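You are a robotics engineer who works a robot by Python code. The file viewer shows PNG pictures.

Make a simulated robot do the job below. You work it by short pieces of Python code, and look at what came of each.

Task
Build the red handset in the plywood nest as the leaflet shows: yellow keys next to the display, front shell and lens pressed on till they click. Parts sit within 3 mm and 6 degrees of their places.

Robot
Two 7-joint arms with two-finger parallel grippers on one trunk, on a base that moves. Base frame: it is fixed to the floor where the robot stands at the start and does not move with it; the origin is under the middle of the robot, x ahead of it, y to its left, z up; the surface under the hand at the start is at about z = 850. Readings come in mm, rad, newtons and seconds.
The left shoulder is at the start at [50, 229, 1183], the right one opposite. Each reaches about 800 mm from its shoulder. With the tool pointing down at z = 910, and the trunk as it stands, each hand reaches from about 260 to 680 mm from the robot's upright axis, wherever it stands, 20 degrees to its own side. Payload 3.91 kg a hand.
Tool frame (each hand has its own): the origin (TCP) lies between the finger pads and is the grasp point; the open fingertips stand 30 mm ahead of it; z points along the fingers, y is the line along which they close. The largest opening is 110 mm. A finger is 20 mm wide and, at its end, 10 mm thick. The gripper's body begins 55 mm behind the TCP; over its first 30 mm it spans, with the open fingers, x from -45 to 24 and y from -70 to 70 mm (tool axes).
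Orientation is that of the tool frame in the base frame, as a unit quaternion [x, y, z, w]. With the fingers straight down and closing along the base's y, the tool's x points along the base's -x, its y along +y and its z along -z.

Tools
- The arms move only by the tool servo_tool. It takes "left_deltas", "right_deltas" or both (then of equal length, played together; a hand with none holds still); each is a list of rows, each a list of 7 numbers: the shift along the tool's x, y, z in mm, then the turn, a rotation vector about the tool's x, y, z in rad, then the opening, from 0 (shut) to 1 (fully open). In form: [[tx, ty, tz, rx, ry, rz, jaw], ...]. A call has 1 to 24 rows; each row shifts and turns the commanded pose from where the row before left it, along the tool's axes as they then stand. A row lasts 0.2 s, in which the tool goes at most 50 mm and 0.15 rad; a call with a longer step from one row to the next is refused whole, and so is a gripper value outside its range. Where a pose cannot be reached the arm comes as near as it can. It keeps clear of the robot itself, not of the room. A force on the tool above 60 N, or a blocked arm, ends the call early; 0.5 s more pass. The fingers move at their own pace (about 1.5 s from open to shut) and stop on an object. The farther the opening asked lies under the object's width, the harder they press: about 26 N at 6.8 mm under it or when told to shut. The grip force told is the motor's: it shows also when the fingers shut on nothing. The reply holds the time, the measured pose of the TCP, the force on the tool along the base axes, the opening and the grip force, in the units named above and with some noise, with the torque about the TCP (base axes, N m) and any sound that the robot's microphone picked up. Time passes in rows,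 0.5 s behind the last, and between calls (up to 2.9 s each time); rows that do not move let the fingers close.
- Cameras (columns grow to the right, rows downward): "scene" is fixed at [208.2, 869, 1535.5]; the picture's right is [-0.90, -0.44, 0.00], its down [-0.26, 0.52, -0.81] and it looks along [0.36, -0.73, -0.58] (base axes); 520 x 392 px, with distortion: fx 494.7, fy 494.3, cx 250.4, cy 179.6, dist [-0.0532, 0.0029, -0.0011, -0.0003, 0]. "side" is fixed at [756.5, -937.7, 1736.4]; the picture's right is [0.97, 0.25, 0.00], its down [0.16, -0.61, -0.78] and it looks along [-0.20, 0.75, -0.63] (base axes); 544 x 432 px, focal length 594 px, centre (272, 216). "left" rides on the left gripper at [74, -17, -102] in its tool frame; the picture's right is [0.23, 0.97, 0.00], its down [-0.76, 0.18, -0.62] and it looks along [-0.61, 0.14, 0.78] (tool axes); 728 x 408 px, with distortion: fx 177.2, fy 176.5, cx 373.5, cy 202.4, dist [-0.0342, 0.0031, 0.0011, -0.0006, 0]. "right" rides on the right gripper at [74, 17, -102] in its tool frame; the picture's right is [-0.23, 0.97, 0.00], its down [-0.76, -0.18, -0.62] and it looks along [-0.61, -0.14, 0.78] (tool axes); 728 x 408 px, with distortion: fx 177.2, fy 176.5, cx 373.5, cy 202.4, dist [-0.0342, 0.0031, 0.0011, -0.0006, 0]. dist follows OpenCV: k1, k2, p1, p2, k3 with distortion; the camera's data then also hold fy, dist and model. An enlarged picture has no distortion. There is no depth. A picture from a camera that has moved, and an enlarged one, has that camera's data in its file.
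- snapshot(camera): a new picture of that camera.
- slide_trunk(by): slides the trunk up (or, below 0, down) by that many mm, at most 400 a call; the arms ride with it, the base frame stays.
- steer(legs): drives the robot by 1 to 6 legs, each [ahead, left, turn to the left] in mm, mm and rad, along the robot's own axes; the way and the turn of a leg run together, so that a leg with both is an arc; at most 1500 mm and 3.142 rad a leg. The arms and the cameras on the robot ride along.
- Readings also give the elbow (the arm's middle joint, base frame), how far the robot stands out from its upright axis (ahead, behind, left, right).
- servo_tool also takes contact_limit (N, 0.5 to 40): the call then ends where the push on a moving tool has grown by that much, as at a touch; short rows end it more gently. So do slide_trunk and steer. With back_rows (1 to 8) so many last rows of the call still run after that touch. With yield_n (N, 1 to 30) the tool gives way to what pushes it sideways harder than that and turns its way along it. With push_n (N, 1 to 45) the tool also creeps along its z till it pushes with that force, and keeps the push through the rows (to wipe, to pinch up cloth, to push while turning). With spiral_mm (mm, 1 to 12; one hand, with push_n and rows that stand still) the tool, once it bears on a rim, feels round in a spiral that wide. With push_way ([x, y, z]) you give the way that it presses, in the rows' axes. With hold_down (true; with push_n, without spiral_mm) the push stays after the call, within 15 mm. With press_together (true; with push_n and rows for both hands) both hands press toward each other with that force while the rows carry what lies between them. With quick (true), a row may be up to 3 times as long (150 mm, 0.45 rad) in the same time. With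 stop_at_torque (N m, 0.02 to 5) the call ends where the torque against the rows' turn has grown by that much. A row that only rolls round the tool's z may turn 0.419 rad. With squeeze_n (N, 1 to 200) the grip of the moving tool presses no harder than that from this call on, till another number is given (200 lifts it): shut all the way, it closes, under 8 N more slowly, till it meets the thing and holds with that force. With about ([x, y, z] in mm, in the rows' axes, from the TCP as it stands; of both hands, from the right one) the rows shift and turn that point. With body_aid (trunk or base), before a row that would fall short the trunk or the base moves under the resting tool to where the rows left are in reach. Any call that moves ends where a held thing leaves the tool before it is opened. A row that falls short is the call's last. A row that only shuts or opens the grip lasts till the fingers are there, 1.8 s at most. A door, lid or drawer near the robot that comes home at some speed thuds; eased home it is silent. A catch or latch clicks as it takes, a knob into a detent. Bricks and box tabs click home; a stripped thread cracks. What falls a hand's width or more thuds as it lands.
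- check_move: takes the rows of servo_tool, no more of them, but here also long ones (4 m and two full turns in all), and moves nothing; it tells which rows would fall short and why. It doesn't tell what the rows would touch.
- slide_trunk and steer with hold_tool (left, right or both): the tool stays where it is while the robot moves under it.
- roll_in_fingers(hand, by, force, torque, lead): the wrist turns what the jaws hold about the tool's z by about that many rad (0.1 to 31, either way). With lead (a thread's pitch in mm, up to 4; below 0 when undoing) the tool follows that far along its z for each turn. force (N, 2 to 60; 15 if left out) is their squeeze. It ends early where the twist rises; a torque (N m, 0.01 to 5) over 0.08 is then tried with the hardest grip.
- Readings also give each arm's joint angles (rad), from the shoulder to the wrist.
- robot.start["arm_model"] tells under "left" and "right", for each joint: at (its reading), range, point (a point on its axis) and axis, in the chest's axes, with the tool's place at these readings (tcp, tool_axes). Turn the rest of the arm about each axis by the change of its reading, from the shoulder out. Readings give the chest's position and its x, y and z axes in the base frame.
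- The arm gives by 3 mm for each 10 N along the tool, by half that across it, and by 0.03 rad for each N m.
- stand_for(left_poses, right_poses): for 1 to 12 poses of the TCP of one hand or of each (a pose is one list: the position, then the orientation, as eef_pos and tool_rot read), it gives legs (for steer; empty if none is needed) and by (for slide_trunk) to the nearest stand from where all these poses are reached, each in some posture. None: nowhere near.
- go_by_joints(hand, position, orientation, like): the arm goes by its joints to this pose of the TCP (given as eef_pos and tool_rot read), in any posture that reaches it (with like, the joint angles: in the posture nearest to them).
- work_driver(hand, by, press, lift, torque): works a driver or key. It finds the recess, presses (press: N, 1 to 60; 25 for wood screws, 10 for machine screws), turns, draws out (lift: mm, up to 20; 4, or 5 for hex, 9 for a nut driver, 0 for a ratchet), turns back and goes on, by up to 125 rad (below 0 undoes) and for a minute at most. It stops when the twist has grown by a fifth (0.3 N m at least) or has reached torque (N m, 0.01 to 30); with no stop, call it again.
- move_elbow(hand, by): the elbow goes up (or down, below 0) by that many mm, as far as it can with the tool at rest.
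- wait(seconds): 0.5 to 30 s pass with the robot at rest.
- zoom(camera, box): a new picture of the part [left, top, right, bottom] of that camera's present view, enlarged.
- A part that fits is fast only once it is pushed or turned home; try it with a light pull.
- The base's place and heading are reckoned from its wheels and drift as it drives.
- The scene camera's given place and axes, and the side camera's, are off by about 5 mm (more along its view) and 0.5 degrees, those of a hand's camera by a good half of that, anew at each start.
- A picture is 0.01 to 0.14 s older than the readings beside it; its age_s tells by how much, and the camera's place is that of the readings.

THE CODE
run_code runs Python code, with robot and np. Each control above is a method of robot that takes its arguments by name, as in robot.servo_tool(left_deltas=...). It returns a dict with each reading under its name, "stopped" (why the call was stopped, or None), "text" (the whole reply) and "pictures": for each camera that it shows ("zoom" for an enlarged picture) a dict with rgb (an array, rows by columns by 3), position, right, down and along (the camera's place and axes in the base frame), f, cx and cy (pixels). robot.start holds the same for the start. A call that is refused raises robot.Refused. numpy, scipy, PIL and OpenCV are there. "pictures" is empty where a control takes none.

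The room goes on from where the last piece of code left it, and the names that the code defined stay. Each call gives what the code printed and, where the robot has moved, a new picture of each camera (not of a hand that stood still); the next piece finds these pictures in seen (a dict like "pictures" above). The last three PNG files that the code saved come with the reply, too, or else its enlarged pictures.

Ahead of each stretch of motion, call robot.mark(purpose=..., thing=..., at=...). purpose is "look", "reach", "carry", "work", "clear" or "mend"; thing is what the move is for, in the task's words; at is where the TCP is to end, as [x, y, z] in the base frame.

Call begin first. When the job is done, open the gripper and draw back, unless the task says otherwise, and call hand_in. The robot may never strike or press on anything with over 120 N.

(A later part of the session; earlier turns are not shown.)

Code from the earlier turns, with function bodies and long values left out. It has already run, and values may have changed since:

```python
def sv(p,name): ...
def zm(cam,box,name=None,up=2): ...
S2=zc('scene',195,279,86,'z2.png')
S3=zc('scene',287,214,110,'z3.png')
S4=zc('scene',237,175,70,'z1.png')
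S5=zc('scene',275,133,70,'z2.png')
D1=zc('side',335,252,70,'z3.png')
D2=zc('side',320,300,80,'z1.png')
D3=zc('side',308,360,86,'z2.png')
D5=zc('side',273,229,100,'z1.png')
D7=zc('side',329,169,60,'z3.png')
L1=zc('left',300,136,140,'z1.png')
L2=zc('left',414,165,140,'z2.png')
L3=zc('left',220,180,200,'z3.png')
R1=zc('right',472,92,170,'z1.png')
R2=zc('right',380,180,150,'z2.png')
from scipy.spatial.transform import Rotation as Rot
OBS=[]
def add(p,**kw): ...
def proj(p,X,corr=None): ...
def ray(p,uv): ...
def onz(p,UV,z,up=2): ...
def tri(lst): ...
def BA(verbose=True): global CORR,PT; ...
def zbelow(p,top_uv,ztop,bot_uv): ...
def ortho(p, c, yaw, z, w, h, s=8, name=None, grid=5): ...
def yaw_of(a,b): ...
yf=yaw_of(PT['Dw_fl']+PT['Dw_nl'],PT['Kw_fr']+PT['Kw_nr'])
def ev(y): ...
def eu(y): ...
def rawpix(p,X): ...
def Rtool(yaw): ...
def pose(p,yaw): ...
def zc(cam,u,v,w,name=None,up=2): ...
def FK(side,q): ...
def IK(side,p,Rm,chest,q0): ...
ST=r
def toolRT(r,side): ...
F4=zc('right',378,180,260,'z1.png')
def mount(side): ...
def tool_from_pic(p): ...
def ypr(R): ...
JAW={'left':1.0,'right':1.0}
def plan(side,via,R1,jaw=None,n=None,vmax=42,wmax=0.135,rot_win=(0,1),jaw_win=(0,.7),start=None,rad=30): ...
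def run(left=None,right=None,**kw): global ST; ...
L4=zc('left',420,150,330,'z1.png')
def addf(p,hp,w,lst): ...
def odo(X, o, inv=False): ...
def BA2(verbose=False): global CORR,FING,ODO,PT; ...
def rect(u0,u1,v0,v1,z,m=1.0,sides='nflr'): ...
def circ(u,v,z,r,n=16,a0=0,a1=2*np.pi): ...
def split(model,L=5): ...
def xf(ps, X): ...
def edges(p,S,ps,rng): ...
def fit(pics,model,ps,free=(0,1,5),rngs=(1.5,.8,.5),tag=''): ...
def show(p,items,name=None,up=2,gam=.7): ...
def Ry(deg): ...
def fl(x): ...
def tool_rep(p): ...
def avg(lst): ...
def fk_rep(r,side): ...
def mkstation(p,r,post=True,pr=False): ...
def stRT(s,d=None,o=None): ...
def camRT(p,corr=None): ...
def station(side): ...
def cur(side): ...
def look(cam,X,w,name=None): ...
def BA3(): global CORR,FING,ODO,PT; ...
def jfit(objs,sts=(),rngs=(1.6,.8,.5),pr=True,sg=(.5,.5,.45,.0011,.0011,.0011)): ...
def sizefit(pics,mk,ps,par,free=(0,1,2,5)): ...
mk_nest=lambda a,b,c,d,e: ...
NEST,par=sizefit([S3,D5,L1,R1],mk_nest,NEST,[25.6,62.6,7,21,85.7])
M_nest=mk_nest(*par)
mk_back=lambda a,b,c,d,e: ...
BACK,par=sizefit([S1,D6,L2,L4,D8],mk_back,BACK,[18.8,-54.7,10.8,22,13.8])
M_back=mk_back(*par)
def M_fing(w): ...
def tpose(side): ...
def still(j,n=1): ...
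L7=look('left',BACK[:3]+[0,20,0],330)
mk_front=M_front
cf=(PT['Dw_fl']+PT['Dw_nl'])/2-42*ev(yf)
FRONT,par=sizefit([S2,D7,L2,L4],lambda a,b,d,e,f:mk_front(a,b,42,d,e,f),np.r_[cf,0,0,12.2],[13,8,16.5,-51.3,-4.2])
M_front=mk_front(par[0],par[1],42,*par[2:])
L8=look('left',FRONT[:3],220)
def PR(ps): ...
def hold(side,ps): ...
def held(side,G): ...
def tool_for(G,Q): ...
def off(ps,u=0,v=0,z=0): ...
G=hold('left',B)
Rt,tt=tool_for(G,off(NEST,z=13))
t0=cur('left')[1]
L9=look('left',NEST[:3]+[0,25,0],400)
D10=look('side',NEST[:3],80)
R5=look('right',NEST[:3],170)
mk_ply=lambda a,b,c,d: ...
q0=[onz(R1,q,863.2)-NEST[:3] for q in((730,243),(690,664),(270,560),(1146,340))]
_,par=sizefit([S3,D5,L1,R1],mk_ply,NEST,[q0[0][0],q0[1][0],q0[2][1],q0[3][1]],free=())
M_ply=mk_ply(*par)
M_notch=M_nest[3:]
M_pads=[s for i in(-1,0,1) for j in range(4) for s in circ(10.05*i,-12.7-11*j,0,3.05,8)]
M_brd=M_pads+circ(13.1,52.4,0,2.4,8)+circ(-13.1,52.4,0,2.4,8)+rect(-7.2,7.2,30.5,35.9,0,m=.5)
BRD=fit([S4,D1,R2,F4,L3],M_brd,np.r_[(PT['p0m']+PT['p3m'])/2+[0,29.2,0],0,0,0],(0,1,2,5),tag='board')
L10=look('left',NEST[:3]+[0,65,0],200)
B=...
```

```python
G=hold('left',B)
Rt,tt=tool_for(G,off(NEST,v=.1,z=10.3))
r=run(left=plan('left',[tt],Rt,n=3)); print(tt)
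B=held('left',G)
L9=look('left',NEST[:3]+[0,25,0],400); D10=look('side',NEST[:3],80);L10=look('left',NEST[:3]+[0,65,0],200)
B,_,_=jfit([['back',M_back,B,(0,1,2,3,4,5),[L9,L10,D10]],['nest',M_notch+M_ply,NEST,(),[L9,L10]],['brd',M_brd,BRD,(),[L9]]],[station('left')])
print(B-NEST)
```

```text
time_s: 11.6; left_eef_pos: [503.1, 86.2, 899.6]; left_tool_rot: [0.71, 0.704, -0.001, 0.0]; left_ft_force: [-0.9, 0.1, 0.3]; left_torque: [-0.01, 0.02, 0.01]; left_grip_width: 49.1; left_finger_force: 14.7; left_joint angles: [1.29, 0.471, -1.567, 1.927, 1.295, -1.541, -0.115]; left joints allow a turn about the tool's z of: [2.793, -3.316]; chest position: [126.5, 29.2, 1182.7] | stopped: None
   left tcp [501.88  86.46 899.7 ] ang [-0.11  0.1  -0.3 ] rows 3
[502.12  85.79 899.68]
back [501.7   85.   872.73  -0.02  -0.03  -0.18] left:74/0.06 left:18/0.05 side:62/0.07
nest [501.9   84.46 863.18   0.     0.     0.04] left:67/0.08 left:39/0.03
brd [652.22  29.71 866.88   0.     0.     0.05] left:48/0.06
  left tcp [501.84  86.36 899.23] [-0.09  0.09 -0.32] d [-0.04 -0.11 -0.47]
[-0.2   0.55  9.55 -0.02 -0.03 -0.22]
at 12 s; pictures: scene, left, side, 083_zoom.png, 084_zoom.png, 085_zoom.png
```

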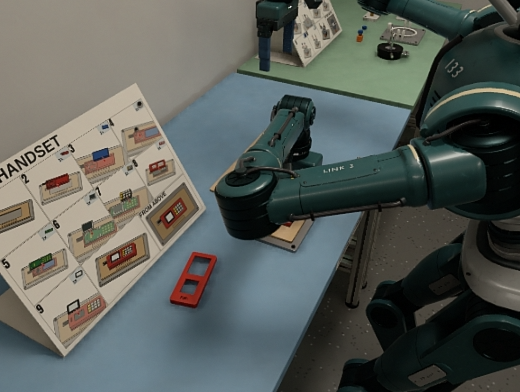

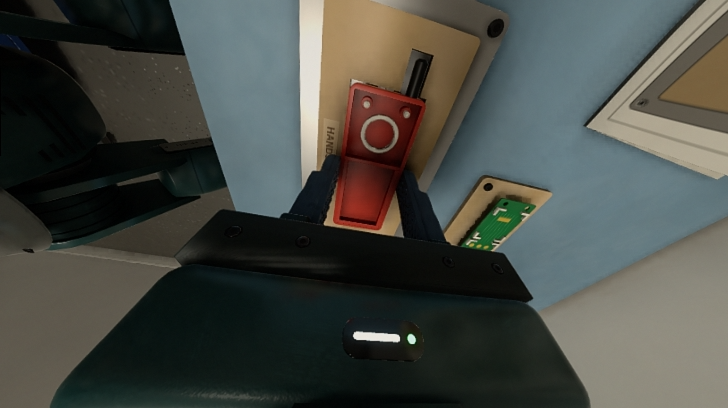

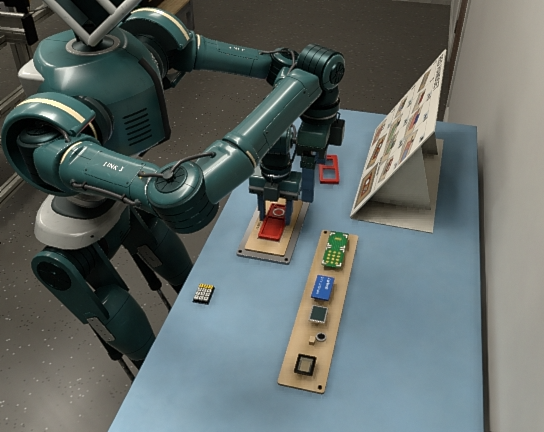

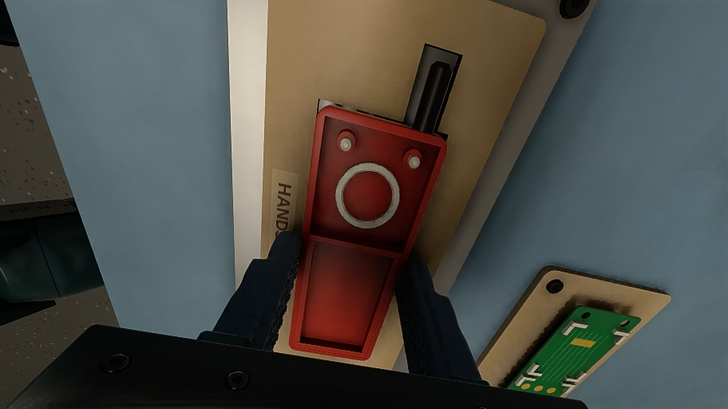

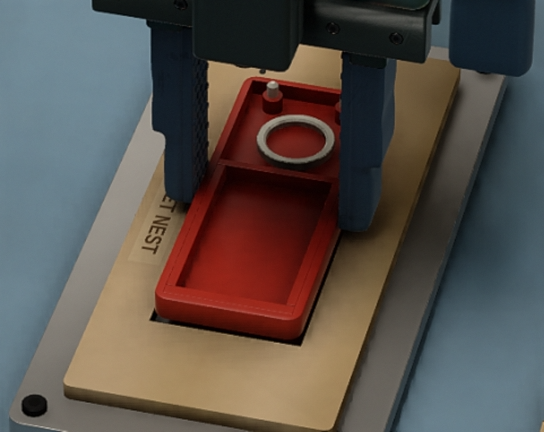

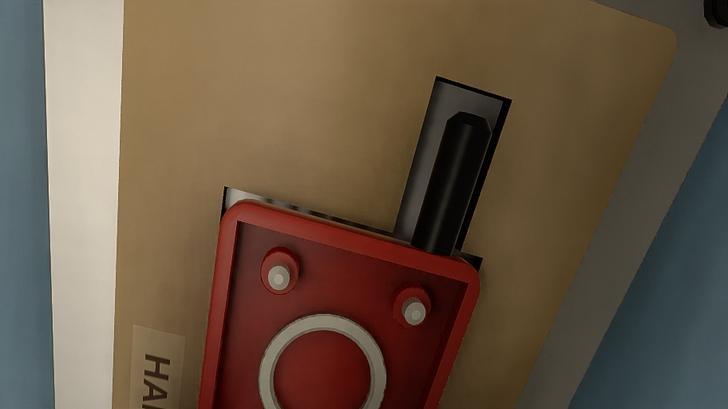

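```python
def steps(side,lst,jaw=None):
    """lst: (dx,dy,dz,dyaw_deg) in base axes"""
    R,_=cur(side); rows=[]
    for d in lst:
        rv=R.T@np.array([0,0,np.radians(d[3])]); rows.append(fl(np.r_[R.T@np.array(d[:3]),rv,JAW[side] if jaw is None else jaw])); R=R@Rot.from_rotvec(rv).as_matrix()
    return rows
r=run(left=steps('left',[(.1,-.35,-.3,.1),(0,0,-1.3,0),(0,0,-2,0),(0,0,-2,0)]),contact_limit=5)
B=held('left',G)
L9=look('left',NEST[:3]+[0,25,0],400); D10=look('side',NEST[:3],80);L10=look('left',NEST[:3]+[0,65,0],200)
B,_,_=jfit([['back',M_back,B,(0,1,2,3,4,5),[L9,L10,D10]],['nest',M_notch+M_ply,NEST,(),[L9,L10]],['brd',M_brd,BRD,(),[L9]]],[station('left')])
print(B-NEST)
show(D10,[],'z1.png',up=1);show(L10,[],'z2.png',up=1);
```

```text
time_s: 12.9; left_eef_pos: [501.7, 85.1, 894.2]; left_tool_rot: [0.71, 0.704, -0.002, 0.0]; left_ft_force: [-1.2, 0.6, 0.4]; left_torque: [0.02, 0.01, 0.04]; left_grip_width: 49.1; left_finger_force: 15.2; left_joint angles: [1.279, 0.469, -1.574, 1.92, 1.283, -1.532, -0.117]; left joints allow a turn about the tool's z of: [2.793, -3.316]; chest position: [126.4, 29.3, 1182.7] | stopped: None
   left tcp [501.49  86.04 894.22] ang [-0.14  0.13 -0.31] rows 4
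back [501.58  84.36 867.26  -0.02   0.08  -0.11] left:74/0.06 left:18/0.02 side:61/0.05
nest [501.9   84.46 863.18   0.     0.     0.04] left:64/0.04 left:39/0.04
brd [652.22  29.71 866.88   0.     0.     0.05] left:42/0.14
  left tcp [501.77  85.66 893.56] [-0.12  0.17 -0.24] d [ 0.28 -0.38 -0.66]
[-0.32 -0.1   4.08 -0.02  0.08 -0.15]
at 13 s; pictures: scene, left, side, z1.png, z2.png
```

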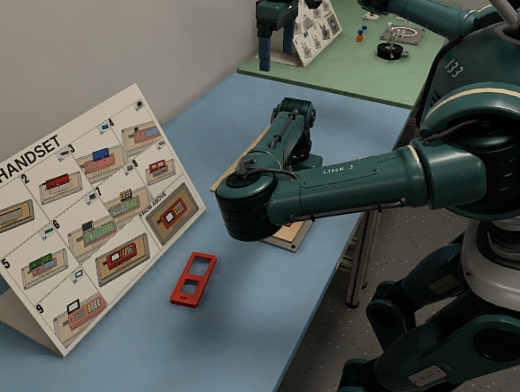

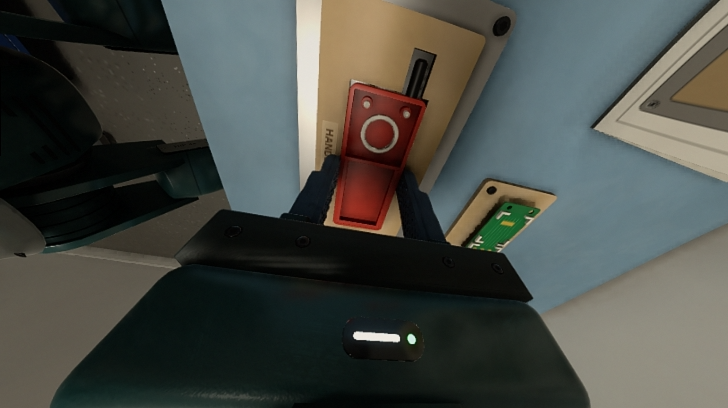

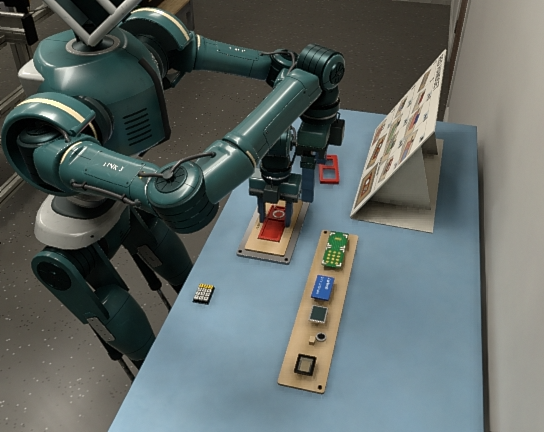

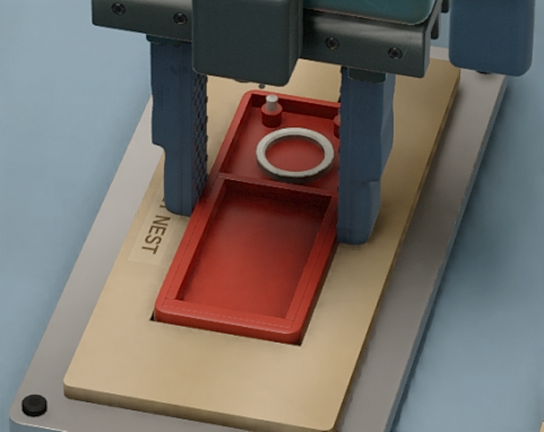

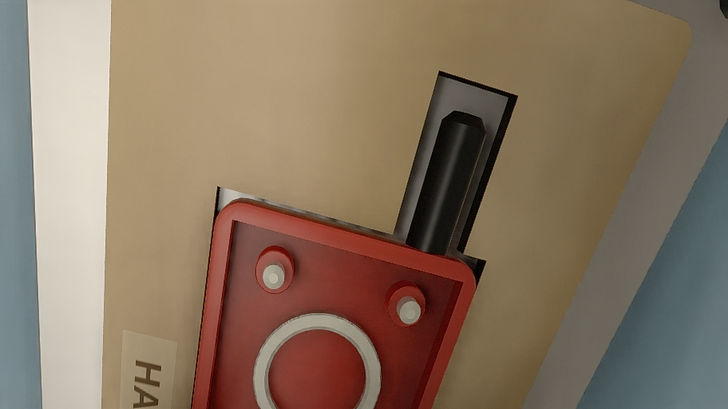

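```python
M_bat=rect(-17.85,17.85,-31.85,31.85,-.2,m=1.5)
bt=np.array([tri([(S5,np.array(a)/2),(D2,np.array(b)/2),(R2,np.array(c)/2)]) for a,b,c in [((352,499),(660,430),(726,498)),((537,548),(418,380),(700,383)),((371,727),(512,87),(948,339)),((178,674),(742,131),(964,458))]])
BAT,par=sizefit([S5,D2,R2,F4],lambda a,b:rect(-a,a,-b,b,-.2,m=1.5),np.r_[bt.mean(0),0,0,-1.3],[17.85,31.85]); M_bat=rect(-par[0],par[0],-par[1],par[1],-.2,m=1.5)
robot.mark(purpose='clear',thing='back shell',at=fl(cur('left')[1]+[0,0,45]))
r=run(left=still(58/110))
tl=np.r_[FRONT[:2],918]; t0=cur('left')[1]
tr=np.r_[BAT[:2],BAT[2]+30+15]
rr=plan('right',[tr+[0,0,60],tr],Ry(BAT[5]),jaw=48/110,rot_win=(0,.92))
rl=plan('left',[t0+[0,0,50],tl+[0,0,26],tl],Ry(FRONT[5]),jaw=62/110,n=len(rr),rot_win=(.25,.9),jaw_win=(.3,.36))
print(robot.check_move(left_deltas=rl,right_deltas=rr)['text'])
robot.mark(purpose='reach',thing='battery',at=fl(np.r_[BAT[:2],BAT[2]+27.5]))
r=run(left=rl,right=rr); print(tl,tr)
```

```text
[647.47 -95.18 870.42   0.     0.    -1.37] [17.92 31.98] 96 0.07
time_s: 13.5; left_eef_pos: [501.6, 85.0, 894.2]; left_tool_rot: [0.71, 0.704, -0.001, 0.0]; left_ft_force: [-0.5, -0.1, 0.0]; left_mean force: [0.07, -0.04, -0.22]; left_torque: [0.03, 0.01, -0.03]; left_grip_width: 58.2; left_finger_force: 0.1; left_joint angles: [1.279, 0.469, -1.574, 1.922, 1.283, -1.532, -0.117]; left joints allow a turn about the tool's z of: [2.793, -3.316]; chest position: [126.5, 29.2, 1182.7] | stopped: None
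   left tcp [501.28  85.87 894.28] ang [-0.12  0.09 -0.35] rows 1
every row is in reach
time_s: 17.3; left_eef_pos: [581.0, 346.5, 919.8]; left_tool_rot: [0.627, 0.779, 0.0, 0.0]; left_ft_force: [-0.2, 0.2, -0.2]; left_torque: [0.03, 0.0, 0.0]; left_grip_width: 61.3; left_finger_force: 0.0; left_joint angles: [1.302, 1.068, -1.459, 1.756, 1.421, -1.471, -0.663]; right_eef_pos: [649.0, -95.7, 916.9]; right_tool_rot: [0.715, 0.7, 0.0, -0.002]; right_ft_force: [0.3, -1.1, 0.8]; right_torque: [0.03, 0.04, 0.02]; right_grip_width: 47.8; right_finger_force: 0.0; right_joint angles: [1.456, 0.48, -1.641, 1.417, -1.651, 1.431, -0.606]; left joints allow a turn about the tool's z of: [2.269, -3.665]; right joints allow a turn about the tool's z of: [3.665, -2.269]; chest position: [125.4, 30.1, 1182.6] | stopped: None
   left tcp [579.59 347.54 918.86] ang [-0.04 -0.05 12.5 ] rows 17
   right tcp [647.64 -93.89 916.53] ang [ 0.19  0.06 -1.11] rows 17
[580.69 346.62 918.  ] [647.47 -95.18 915.42]
at 17 s; pictures: scene, right, left, side
```

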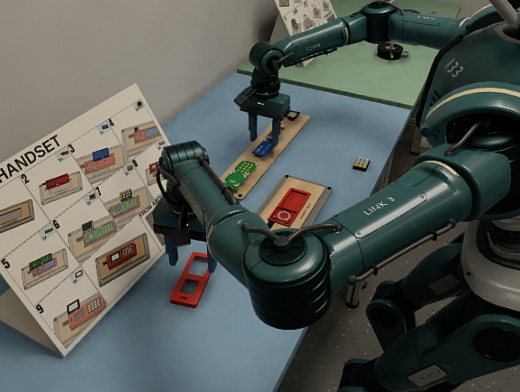

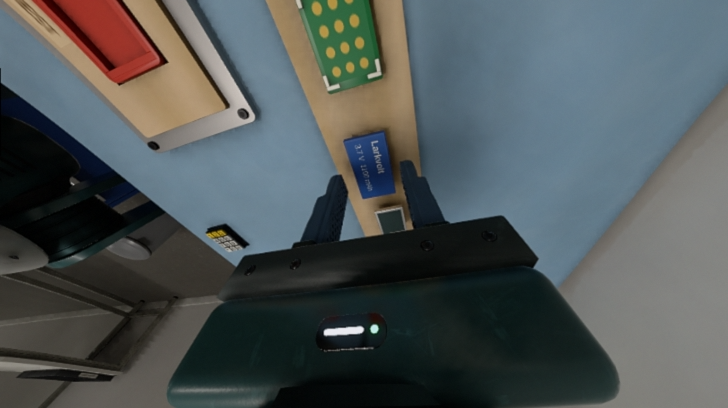

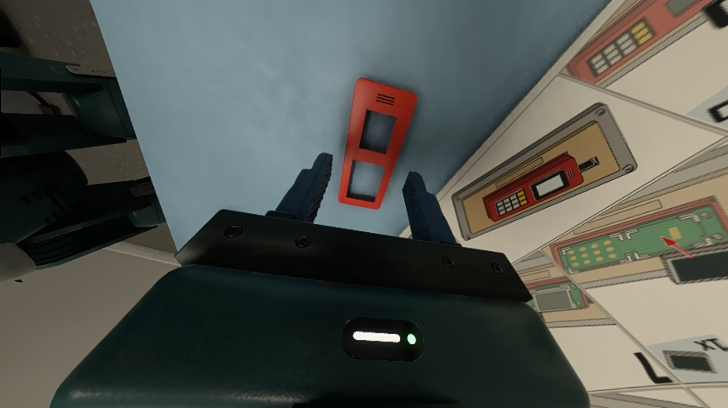

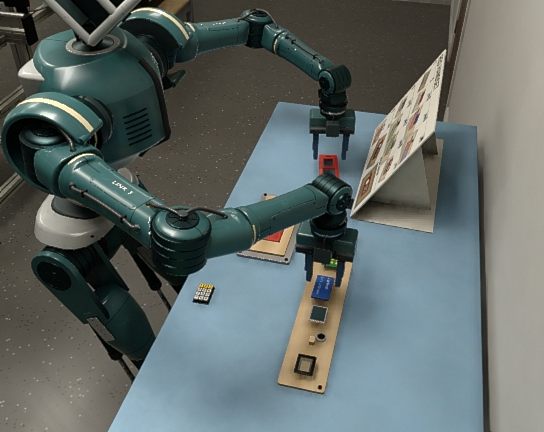

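```python
S7=look('scene',NEST[:3],75)
BK=fit([S7],M_back,np.r_[B[:2],866.2,0,0,B[5]],(0,1,5),tag='back in nest (z fixed)')
print(fit([S7],M_back,np.r_[B[:2],866.2,0,0,B[5]],(0,2,5)))
R6=look('right',BAT[:3]+[0,45,0],420); R7=look('right',BAT[:3],190)
D11=look('side',BAT[:3]+[0,0,10],70); S8=look('scene',BAT[:3]+[0,0,10],60)
show(R7,[(M_bat,BAT),(M_fing(47.8),tpose('right'))],'z1.png')
show(D11,[(M_bat,BAT),(M_fing(47.8),tpose('right'))],'z2.png')
show(S8,[(M_bat,BAT),(M_fing(47.8),tpose('right'))],'z3.png')
jfit([['bat',M_bat,BAT,(),[R6,R7]],['brd',M_brd,BRD,(),[R6]]],[station('right')],rngs=(2.5,1.6,.8,.5));
R,t=cur('right')
for sx in(1,-1):
    for sy in(-1,1): print(sx,sy,[2*proj(p,R@np.array([sx*9.8,sy*(23.9+.95),30])+t) for p in(R7,D11,S8)])
```

```text
back in nest (z fixed) [501.45  84.36 866.2    0.     0.    -0.21] n 74 / 74 med|r| 0.03
[501.46  84.36 866.19   0.     0.    -0.21]
bat [647.47 -95.18 870.42   0.     0.    -1.37] right:38/0.06 right:38/0.05
brd [652.22  29.71 866.88   0.     0.     0.05] right:86/0.04
  right tcp [647.97 -94.82 916.05] [ 0.14  0.06 -1.12] d [ 0.33 -0.92 -0.49]
1 -1 [array([491.  , 440.52]), array([380.03, 311.79]), array([643.13, 433.17])]
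1 1 [array([928.08, 347.5 ]), array([754.32, 384.77]), array([331.33, 347.48])]
-1 -1 [array([545.1 , 578.67]), array([347.05, 415.2 ]), array([702.16, 369.43])]
-1 1 [array([951.16, 498.89]), array([725.69, 489.99]), array([393.03, 285.66])]
at 17 s; pictures: z1.png, z2.png, z3.png
```

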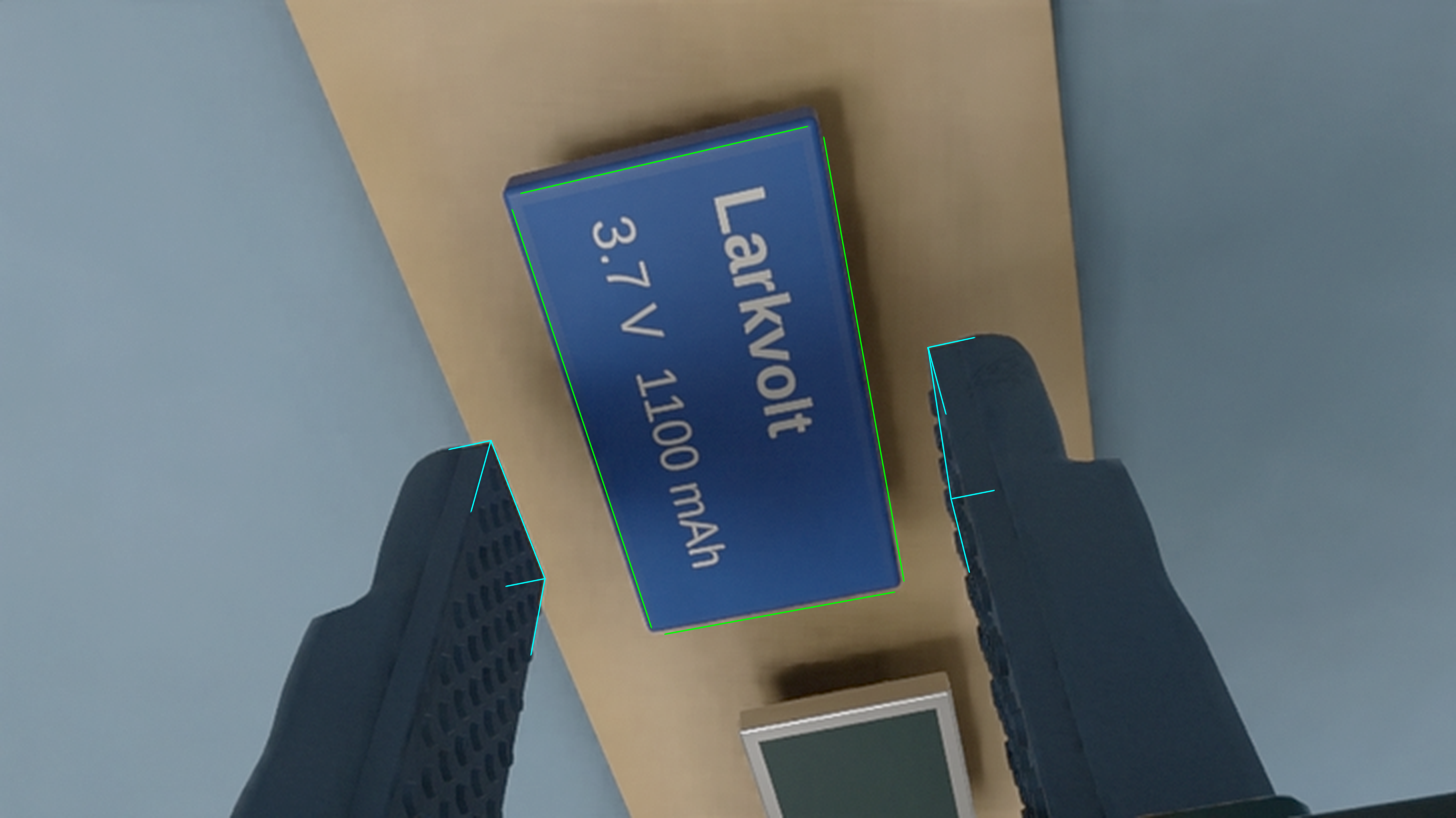

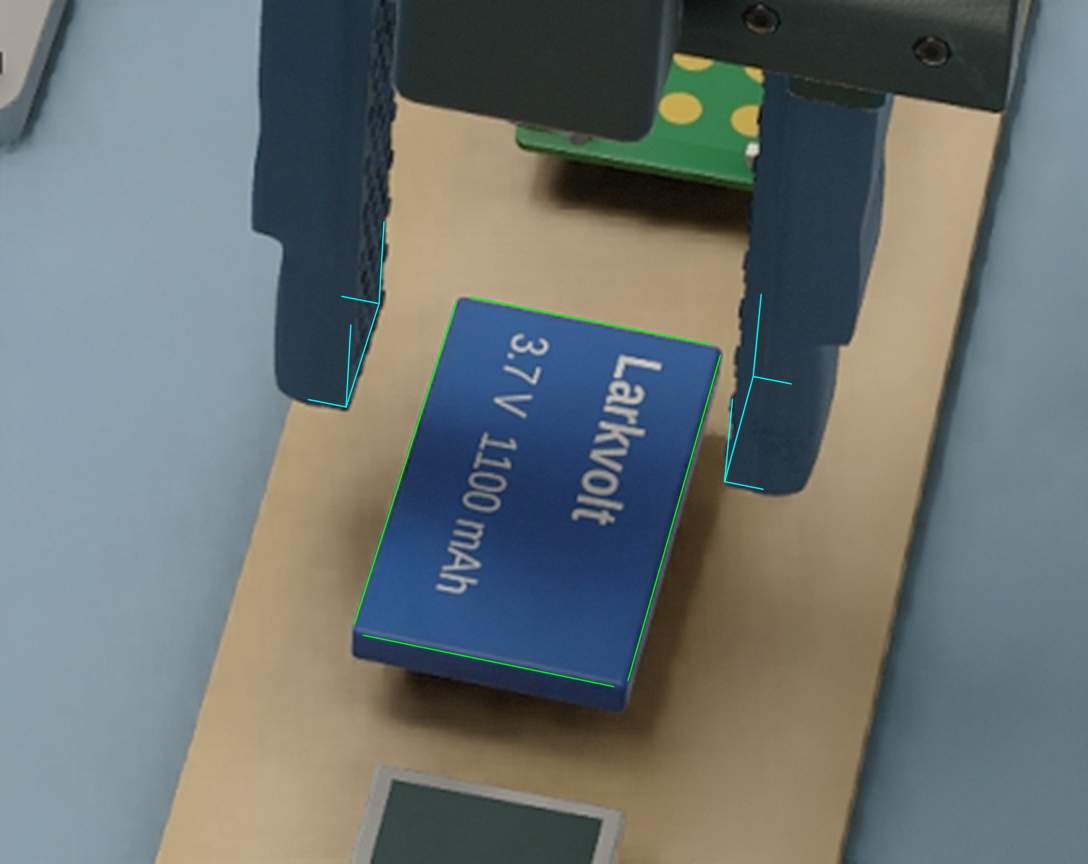

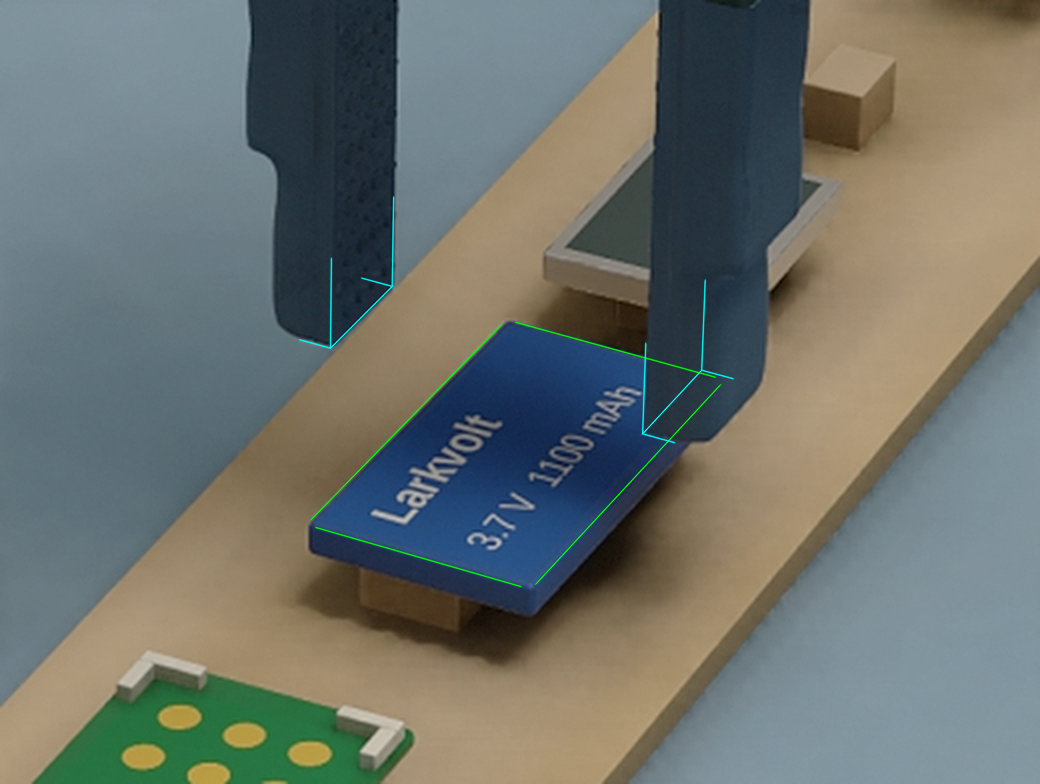

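```python
M_disp=rect(-13.45,13.45,-17.4,17.4,0)
DSP,par=sizefit([S5,D2,R2,F4],lambda a,b:rect(-a,a,-b,b,0),np.r_[np.mean([PT['Ds_'+k] for k in('fl','fr','nl','nr')],0),0,0,0],[13.45,17.4]); M_disp=rect(-par[0],par[0],-par[1],par[1],0)
def pseudo(p,model,ps,names,rngs=(2.5,1.5,.8,.5)):
    q=fit([p],model,ps,(0,1,5),rngs=rngs,tag='ps')
    for n in names:
        loc=(PT[n]-ps[:3])@PR(ps); OBS.append((p,n,proj(p,xf(q,loc))))
    return q
pseudo(R6,M_pads,BRD,['p0f','p0m','p0n','p3f','p3m','p3n'])
R8=look('right',DSP[:3],120); pseudo(R8,M_disp,DSP,['Ds_fl','Ds_nl'])
R9=look('right',PT['P_fr']+[-10,-15,0],260)
M_r=rect(-25.73,25.73,-62.77,-10,0,sides='f')+rect(-45.05,45.09,-100.13,-20,-.2,m=6,sides='nfr')
q=fit([R9],M_r,NEST,(0,1,5),tag='nest')
show(R9,[(M_r,q),(M_back,BK)],'z1.png')
R10=look('right',PT['k1']+[10,-16,0],80); show(R10,[],'z2.png')
for n in('s_nr','s_fr','P_fr'): print(n,2*proj(R9,PT[n]))
for n in('k1','k3','k10','k12'): print(n,2*proj(R10,PT[n]))
```

```text
[ 652.37 -167.79  870.29    0.      0.      0.03] [13.42 17.42] 96 0.05
ps [652.24  29.72 866.88   0.     0.    -0.  ] n 86 / 96 med|r| 0.04
ps [ 652.27 -167.68  870.29    0.      0.     -0.03] n 24 / 24 med|r| 0.05
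nest [501.75  84.66 863.18   0.     0.     0.06] n 43 / 54 med|r| 0.03
s_nr [637.58 721.51]
s_fr [1119.69  566.76]
P_fr [712.19 278.21]
k1 [486.1  297.79]
k3 [688.26 247.11]
k10 [811.18 540.17]
k12 [1001.83  497.52]
at 17 s; pictures: z1.png, z2.png
```

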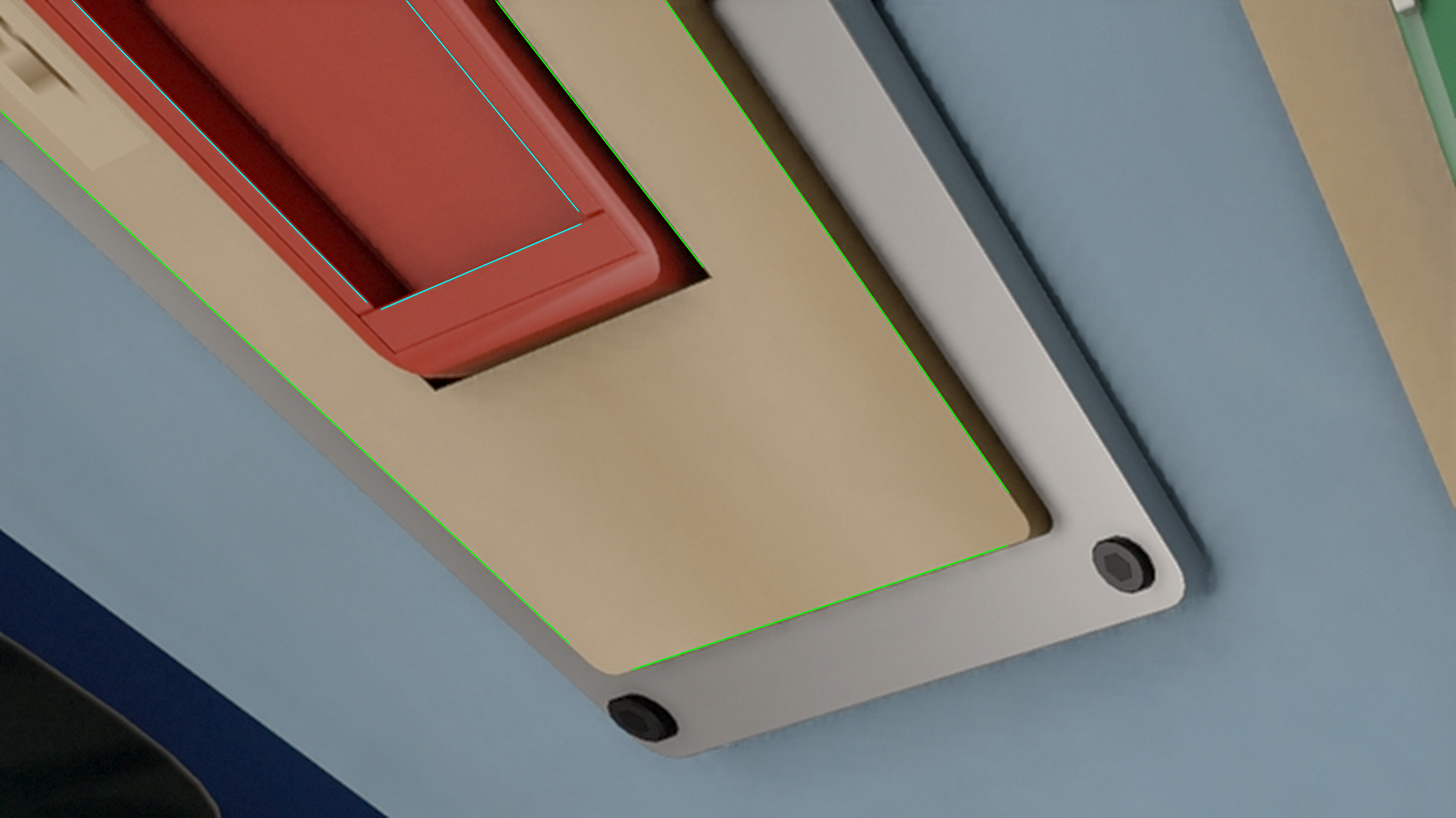

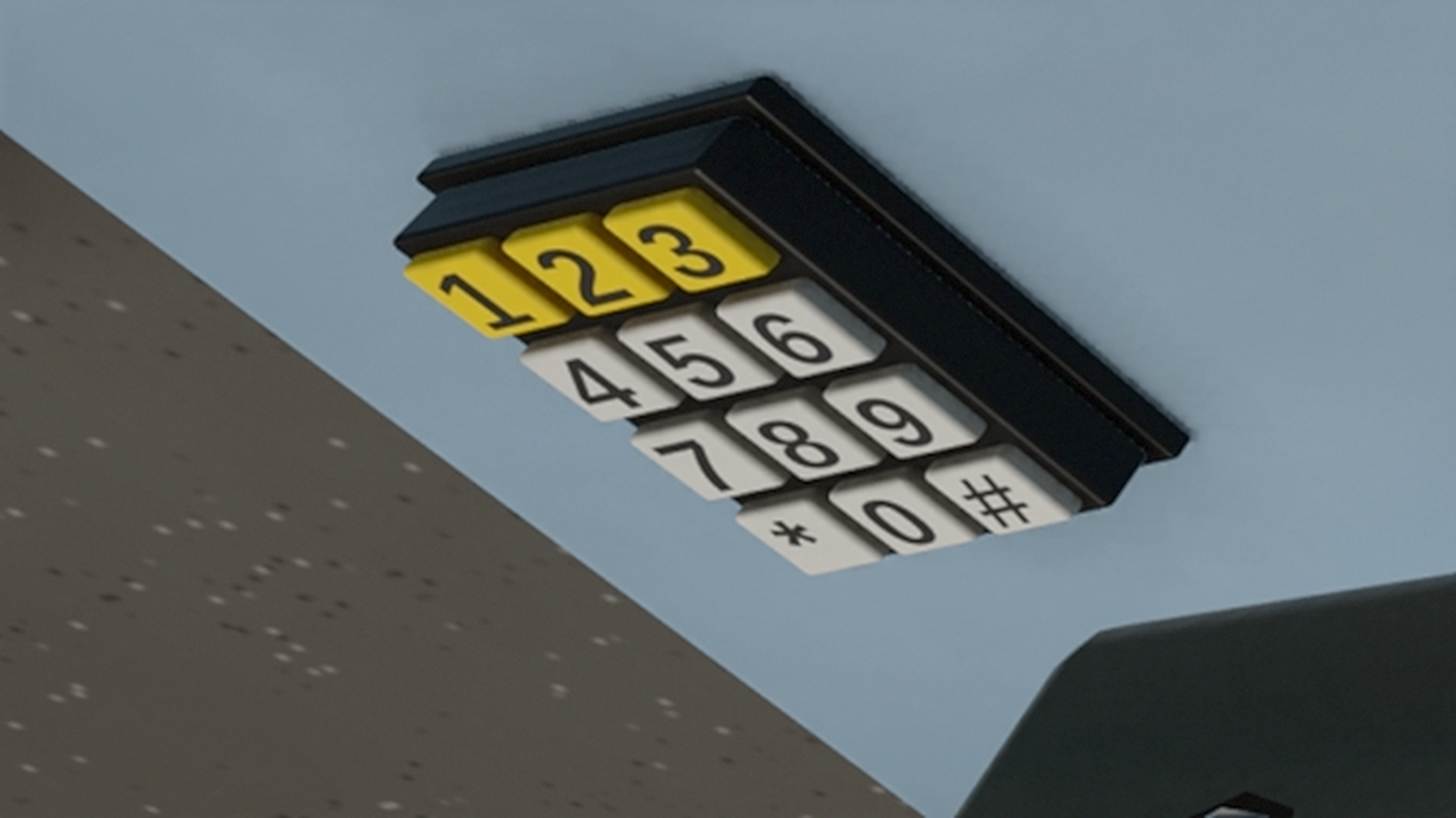

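```python
add(R9,s_nr=(638,719),s_fr=(1118,566),P_fr=(711,277),P_nr=(436,391))
addf(D11,R7,47.8,[(-1,-1,347,409),(-1,1,724,483),(1,-1,380,305)])
addf(S8,R7,47.8,[(1,1,330,349),(-1,1,393,287),(1,-1,642,434)])
addf(R7,R7,47.8,[(1,-1,491,440),(-1,-1,545,579),(1,1,928,347)])
BA3()
NEST=fit([S3,D5,L1,R1],M_nest,NEST,(0,1,2,5),tag='nest')
FRONT=fit([S2,D7,L2,L4],M_front,FRONT,(0,1,2,5),tag='front')
BRD=fit([S4,D1,R2,F4,R6],M_brd,BRD,(0,1,2,5),tag='board')
BAT=fit([S5,D2,R2,R7,S8,D11],M_bat,BAT,(0,1,2,5),tag='bat')
DSP=fit([S5,D2,R2,F4,R8],M_disp,DSP,(0,1,2,5),tag='disp')
BK=fit([S7,R9],M_back,BK,(0,1,2,5),tag='back')
M_spk=circ(0,0,0,7.4)
SPK=fit([S5,D3,R2,F4],M_spk,np.r_[PT['spk'],0,0,0],(0,1,2),tag='spk')
print(cur('right')[1],ypr(cur('right')[0]))
```

```text
scene [-1.68  1.3  10.94] [-0.24 -0.07 -0.37]
side [ 1.67  0.05 -3.14] [0.11 0.06 0.03]
left [2.45 0.91 3.73] [-0.08  0.11 -0.02]
right [ 0.64 -1.64 -1.76] [0.03 0.21 0.07]
odo [-0.37  0.51] 0.0983452428021968 fing [ 9.77  0.87 30.  ] cost 121.11777833115738
[[-0.06  0.09  0.04 -0.53  0.01 -0.09  0.05 -0.01 -0.22 -0.02 -0.11 -0.07  0.29  0.1  -0.07 -0.2   0.02 -0.03  0.04 -0.63  0.09  0.2   0.08  0.15 -0.06  0.03
  -0.09 -0.08 -0.09]
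 [-0.01  0.07 -0.15  0.06 -0.07  0.41  0.05 -0.16  0.   -0.28  0.05 -0.1   0.   -0.01  0.05 -0.04  0.05  0.03 -0.16 -0.06  0.39  0.5   0.52 -0.24 -0.22 -0.21
  -0.   -0.11  0.01]]
left [-0.05  0.07 -0.1 ] [ 0.01 -0.   -0.03]
right [ 0.03 -0.07 -0.64] [-0.01  0.02  0.01]
left [ 0.   -0.04  0.24] [ 0.01 -0.02  0.02]
right [-0.23  0.27  0.59] [ 0.03  0.02 -0.02]
right [ 0.22 -0.19 -0.09] [-0.11  0.03  0.01]
{'P_fl': array([527.42, 147.21, 863.37]), 'P_nr': array([476.43,  21.87, 863.37]), 'Sc_fl': array([455.6 , 381.87, 858.5 ]), 'Bb_nr': array([452.79, 261.21, 858.49]), 'Dw_fl': array([584.28, 390.23, 860.07]), 'p0m': array([652.09, -15.89, 867.1 ]), 'spk': array([ 667.  , -213.81,  860.96]), 'k1': array([ 402.86, -142.92,  859.68]), 'Ln_nl': array([ 641.59, -275.92,  870.35]), 's_nr': array([449.96, -22.59, 859.84]), 's_fl': array([553.73, 191.72, 859.85])}
nest [501.97  84.54 863.29   0.     0.     0.06] n 297 / 304 med|r| 0.05
front [580.61 346.51 860.07   0.     0.    12.25] n 206 / 208 med|r| 0.07
board [652.13  29.92 867.08   0.     0.     0.07] n 535 / 600 med|r| 0.05
bat [647.42 -94.97 870.48   0.     0.    -1.38] n 223 / 228 med|r| 0.09
disp [ 652.33 -167.42  870.45    0.      0.      0.05] n 120 / 120 med|r| 0.05
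back [501.56  84.44 866.26   0.     0.    -0.16] n 89 / 148 med|r| 0.06
spk [ 666.96 -213.78  860.83    0.      0.      0.  ] n 64 / 64 med|r| 0.07
[647.93 -94.23 916.44] [ 0.08  0.09 -1.1 ]
at 17 s; pictures: none, as the robot has not moved
```

```python
tgt=np.r_[BAT[:2],BAT[2]+30-2.3]
err=cur('right')[1]-tr
r=run(right=plan('right',[tgt+0.35*err],Ry(BAT[5]),jaw=43/110,n=4),squeeze_n=12); print(tgt)
def locR(objs,**k): return jfit(objs,[station('right')],rngs=(2.2,1.4,.8,.5),**k)
R11=look('right',BAT[:3]+[0,45,0],420); R12=look('right',BAT[:3],190); R13=look('right',PT['P_fr']+[-10,-15,0],260)
locR([['bat',M_bat,BAT,(),[R12]],['brd',M_brd,BRD,(),[R11]],['nest',M_r,NEST,(),[R13]]]);
D12=look('side',BAT[:3]+[0,0,5],70); S9=look('scene',BAT[:3]+[0,0,5],60)
w=ST['right_grip_width']
show(D12,[(M_bat,BAT),(M_fing(w),tpose('right'))],'z2.png');show(S9,[(M_bat,BAT),(M_fing(w),tpose('right'))],'z3.png');
```

```text
time_s: 18.7; right_eef_pos: [645.5, -96.3, 897.3]; right_tool_rot: [0.717, 0.697, 0.0, -0.002]; right_ft_force: [0.6, -0.1, 0.1]; right_torque: [-0.02, -0.01, 0.01]; right_grip_width: 41.8; right_finger_force: 0.1; right_joint angles: [1.424, 0.475, -1.655, 1.403, -1.674, 1.4, -0.602]; right joints allow a turn about the tool's z of: [3.665, -2.269]; chest position: [125.3, 30.1, 1182.6] | stopped: None
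   right tcp [645.52 -94.97 897.22] ang [ 0.11  0.1  -1.51] rows 4
[647.42 -94.97 898.18]
bat [647.42 -94.97 870.48   0.     0.    -1.38] right:38/0.07
brd [652.13  29.92 867.08   0.     0.     0.07] right:73/0.04
nest [501.97  84.54 863.29   0.     0.     0.06] right:39/0.06
  right tcp [647.04 -94.88 897.45] [ 0.08  0.08 -1.48] d [1.52 0.09 0.23]
at 19 s; pictures: scene, right, side, z2.png, z3.png
```

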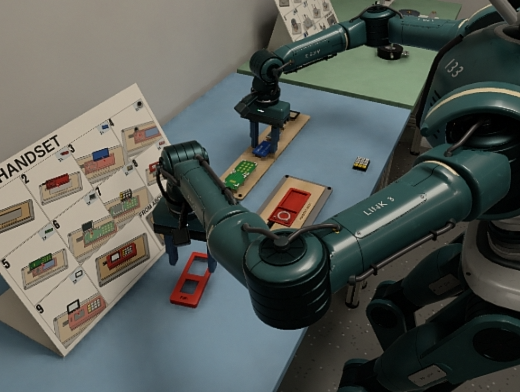

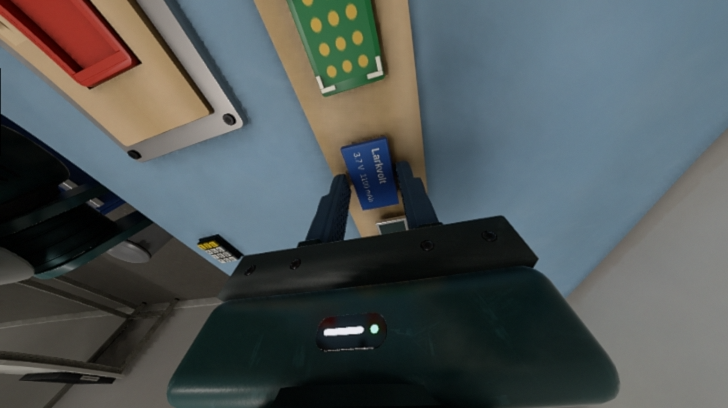

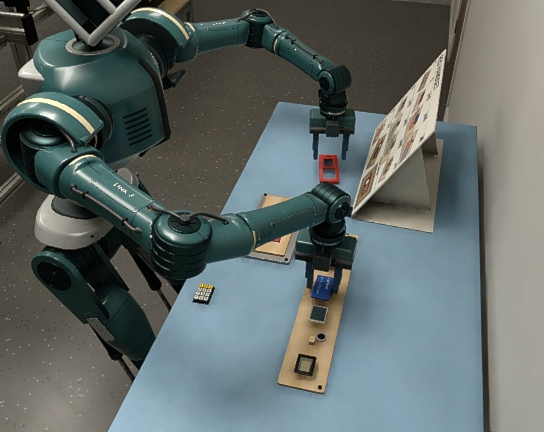

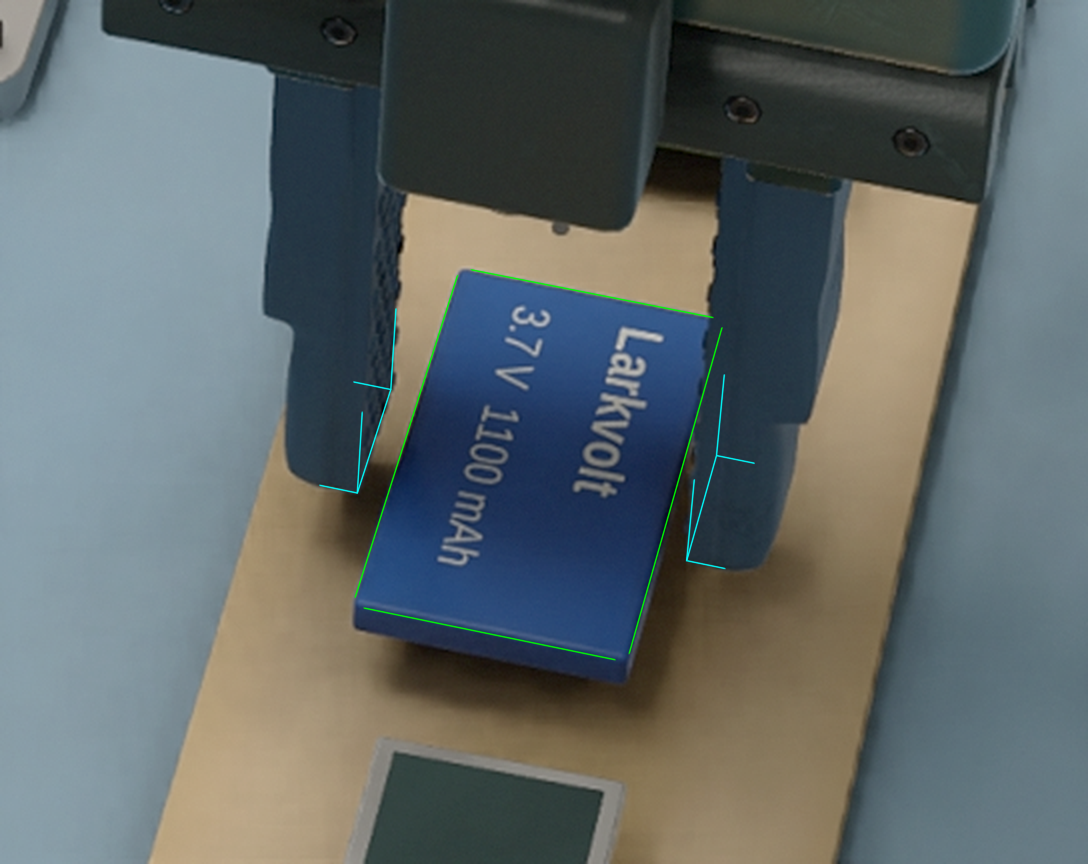

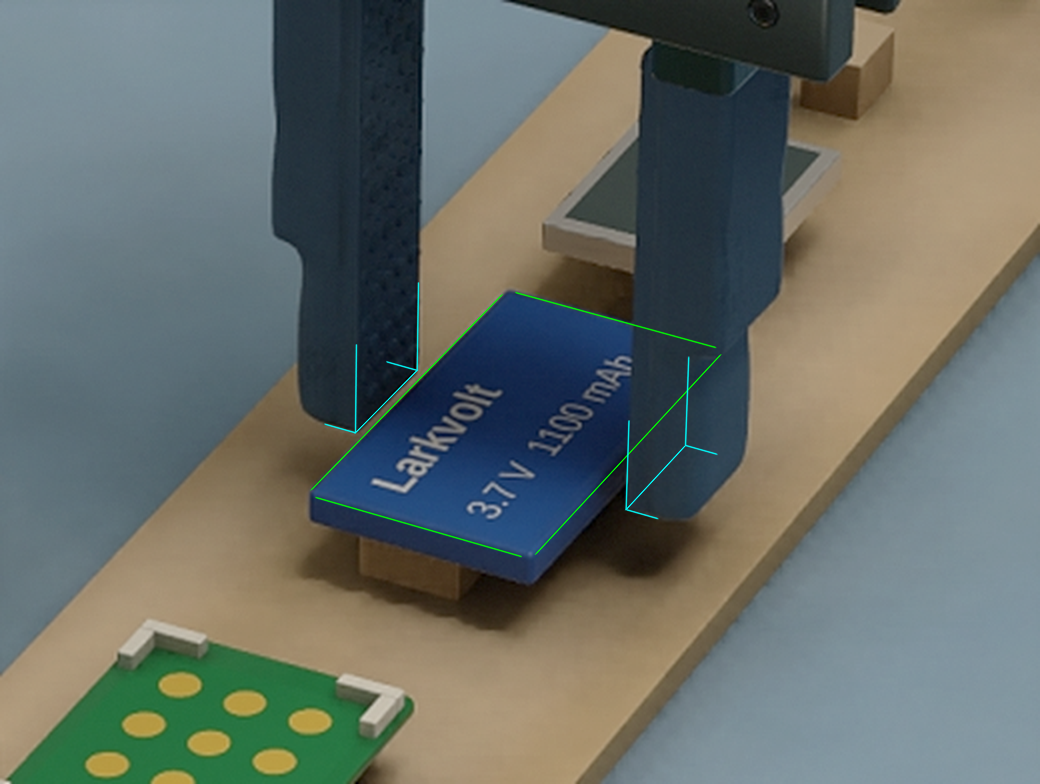

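```python
r=run(right=steps('right',[(.3,0,.55,0)],jaw=38.5/110)+still(0,2),squeeze_n=12)
R11=look('right',BAT[:3]+[0,45,0],420); R12=look('right',BAT[:3],190); R13=look('right',PT['P_fr']+[-10,-15,0],260)
D12=look('side',BAT[:3]+[0,0,5],70); S9=look('scene',BAT[:3]+[0,0,5],60)
B,_,_=locR([['bat',M_bat,BAT,(0,1,2,3,4,5),[R12,D12,S9]],['brd',M_brd,BRD,(),[R11]],['nest',M_r,NEST,(),[R13]]]);
G=hold('right',B); print(G[1])
show(R12,[(M_bat,B)],'z1.png',up=1);
```

```text
time_s: 19.9; right_eef_pos: [647.4, -95.7, 898.5]; right_tool_rot: [0.718, 0.696, 0.0, -0.001]; right_ft_force: [0.0, 0.7, -0.6]; right_mean force: [-0.23, -0.44, -0.13]; right_torque: [-0.01, -0.01, 0.02]; right_grip_width: 35.2; right_finger_force: 12.4; right_joint angles: [1.426, 0.473, -1.653, 1.4, -1.672, 1.401, -0.604]; right joints allow a turn about the tool's z of: [3.665, -2.269]; chest position: [125.4, 30.1, 1182.6] | stopped: None
   right tcp [647.07 -94.8  898.26] ang [ 0.15  0.05 -1.57] rows 3
bat [647.92 -94.95 870.98   0.2    0.27  -1.32] right:38/0.03 side:27/0.03 scene:26/0.06
brd [652.13  29.92 867.08   0.     0.     0.07] right:73/0.04
nest [501.97  84.54 863.29   0.     0.     0.06] right:39/0.06
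  right tcp [647.88 -94.78 898.28] [ 0.11  0.03 -1.5 ] d [0.82 0.03 0.02]
[-0.23  0.06 27.3 ]
at 20 s; pictures: scene, right, side, z1.png
```

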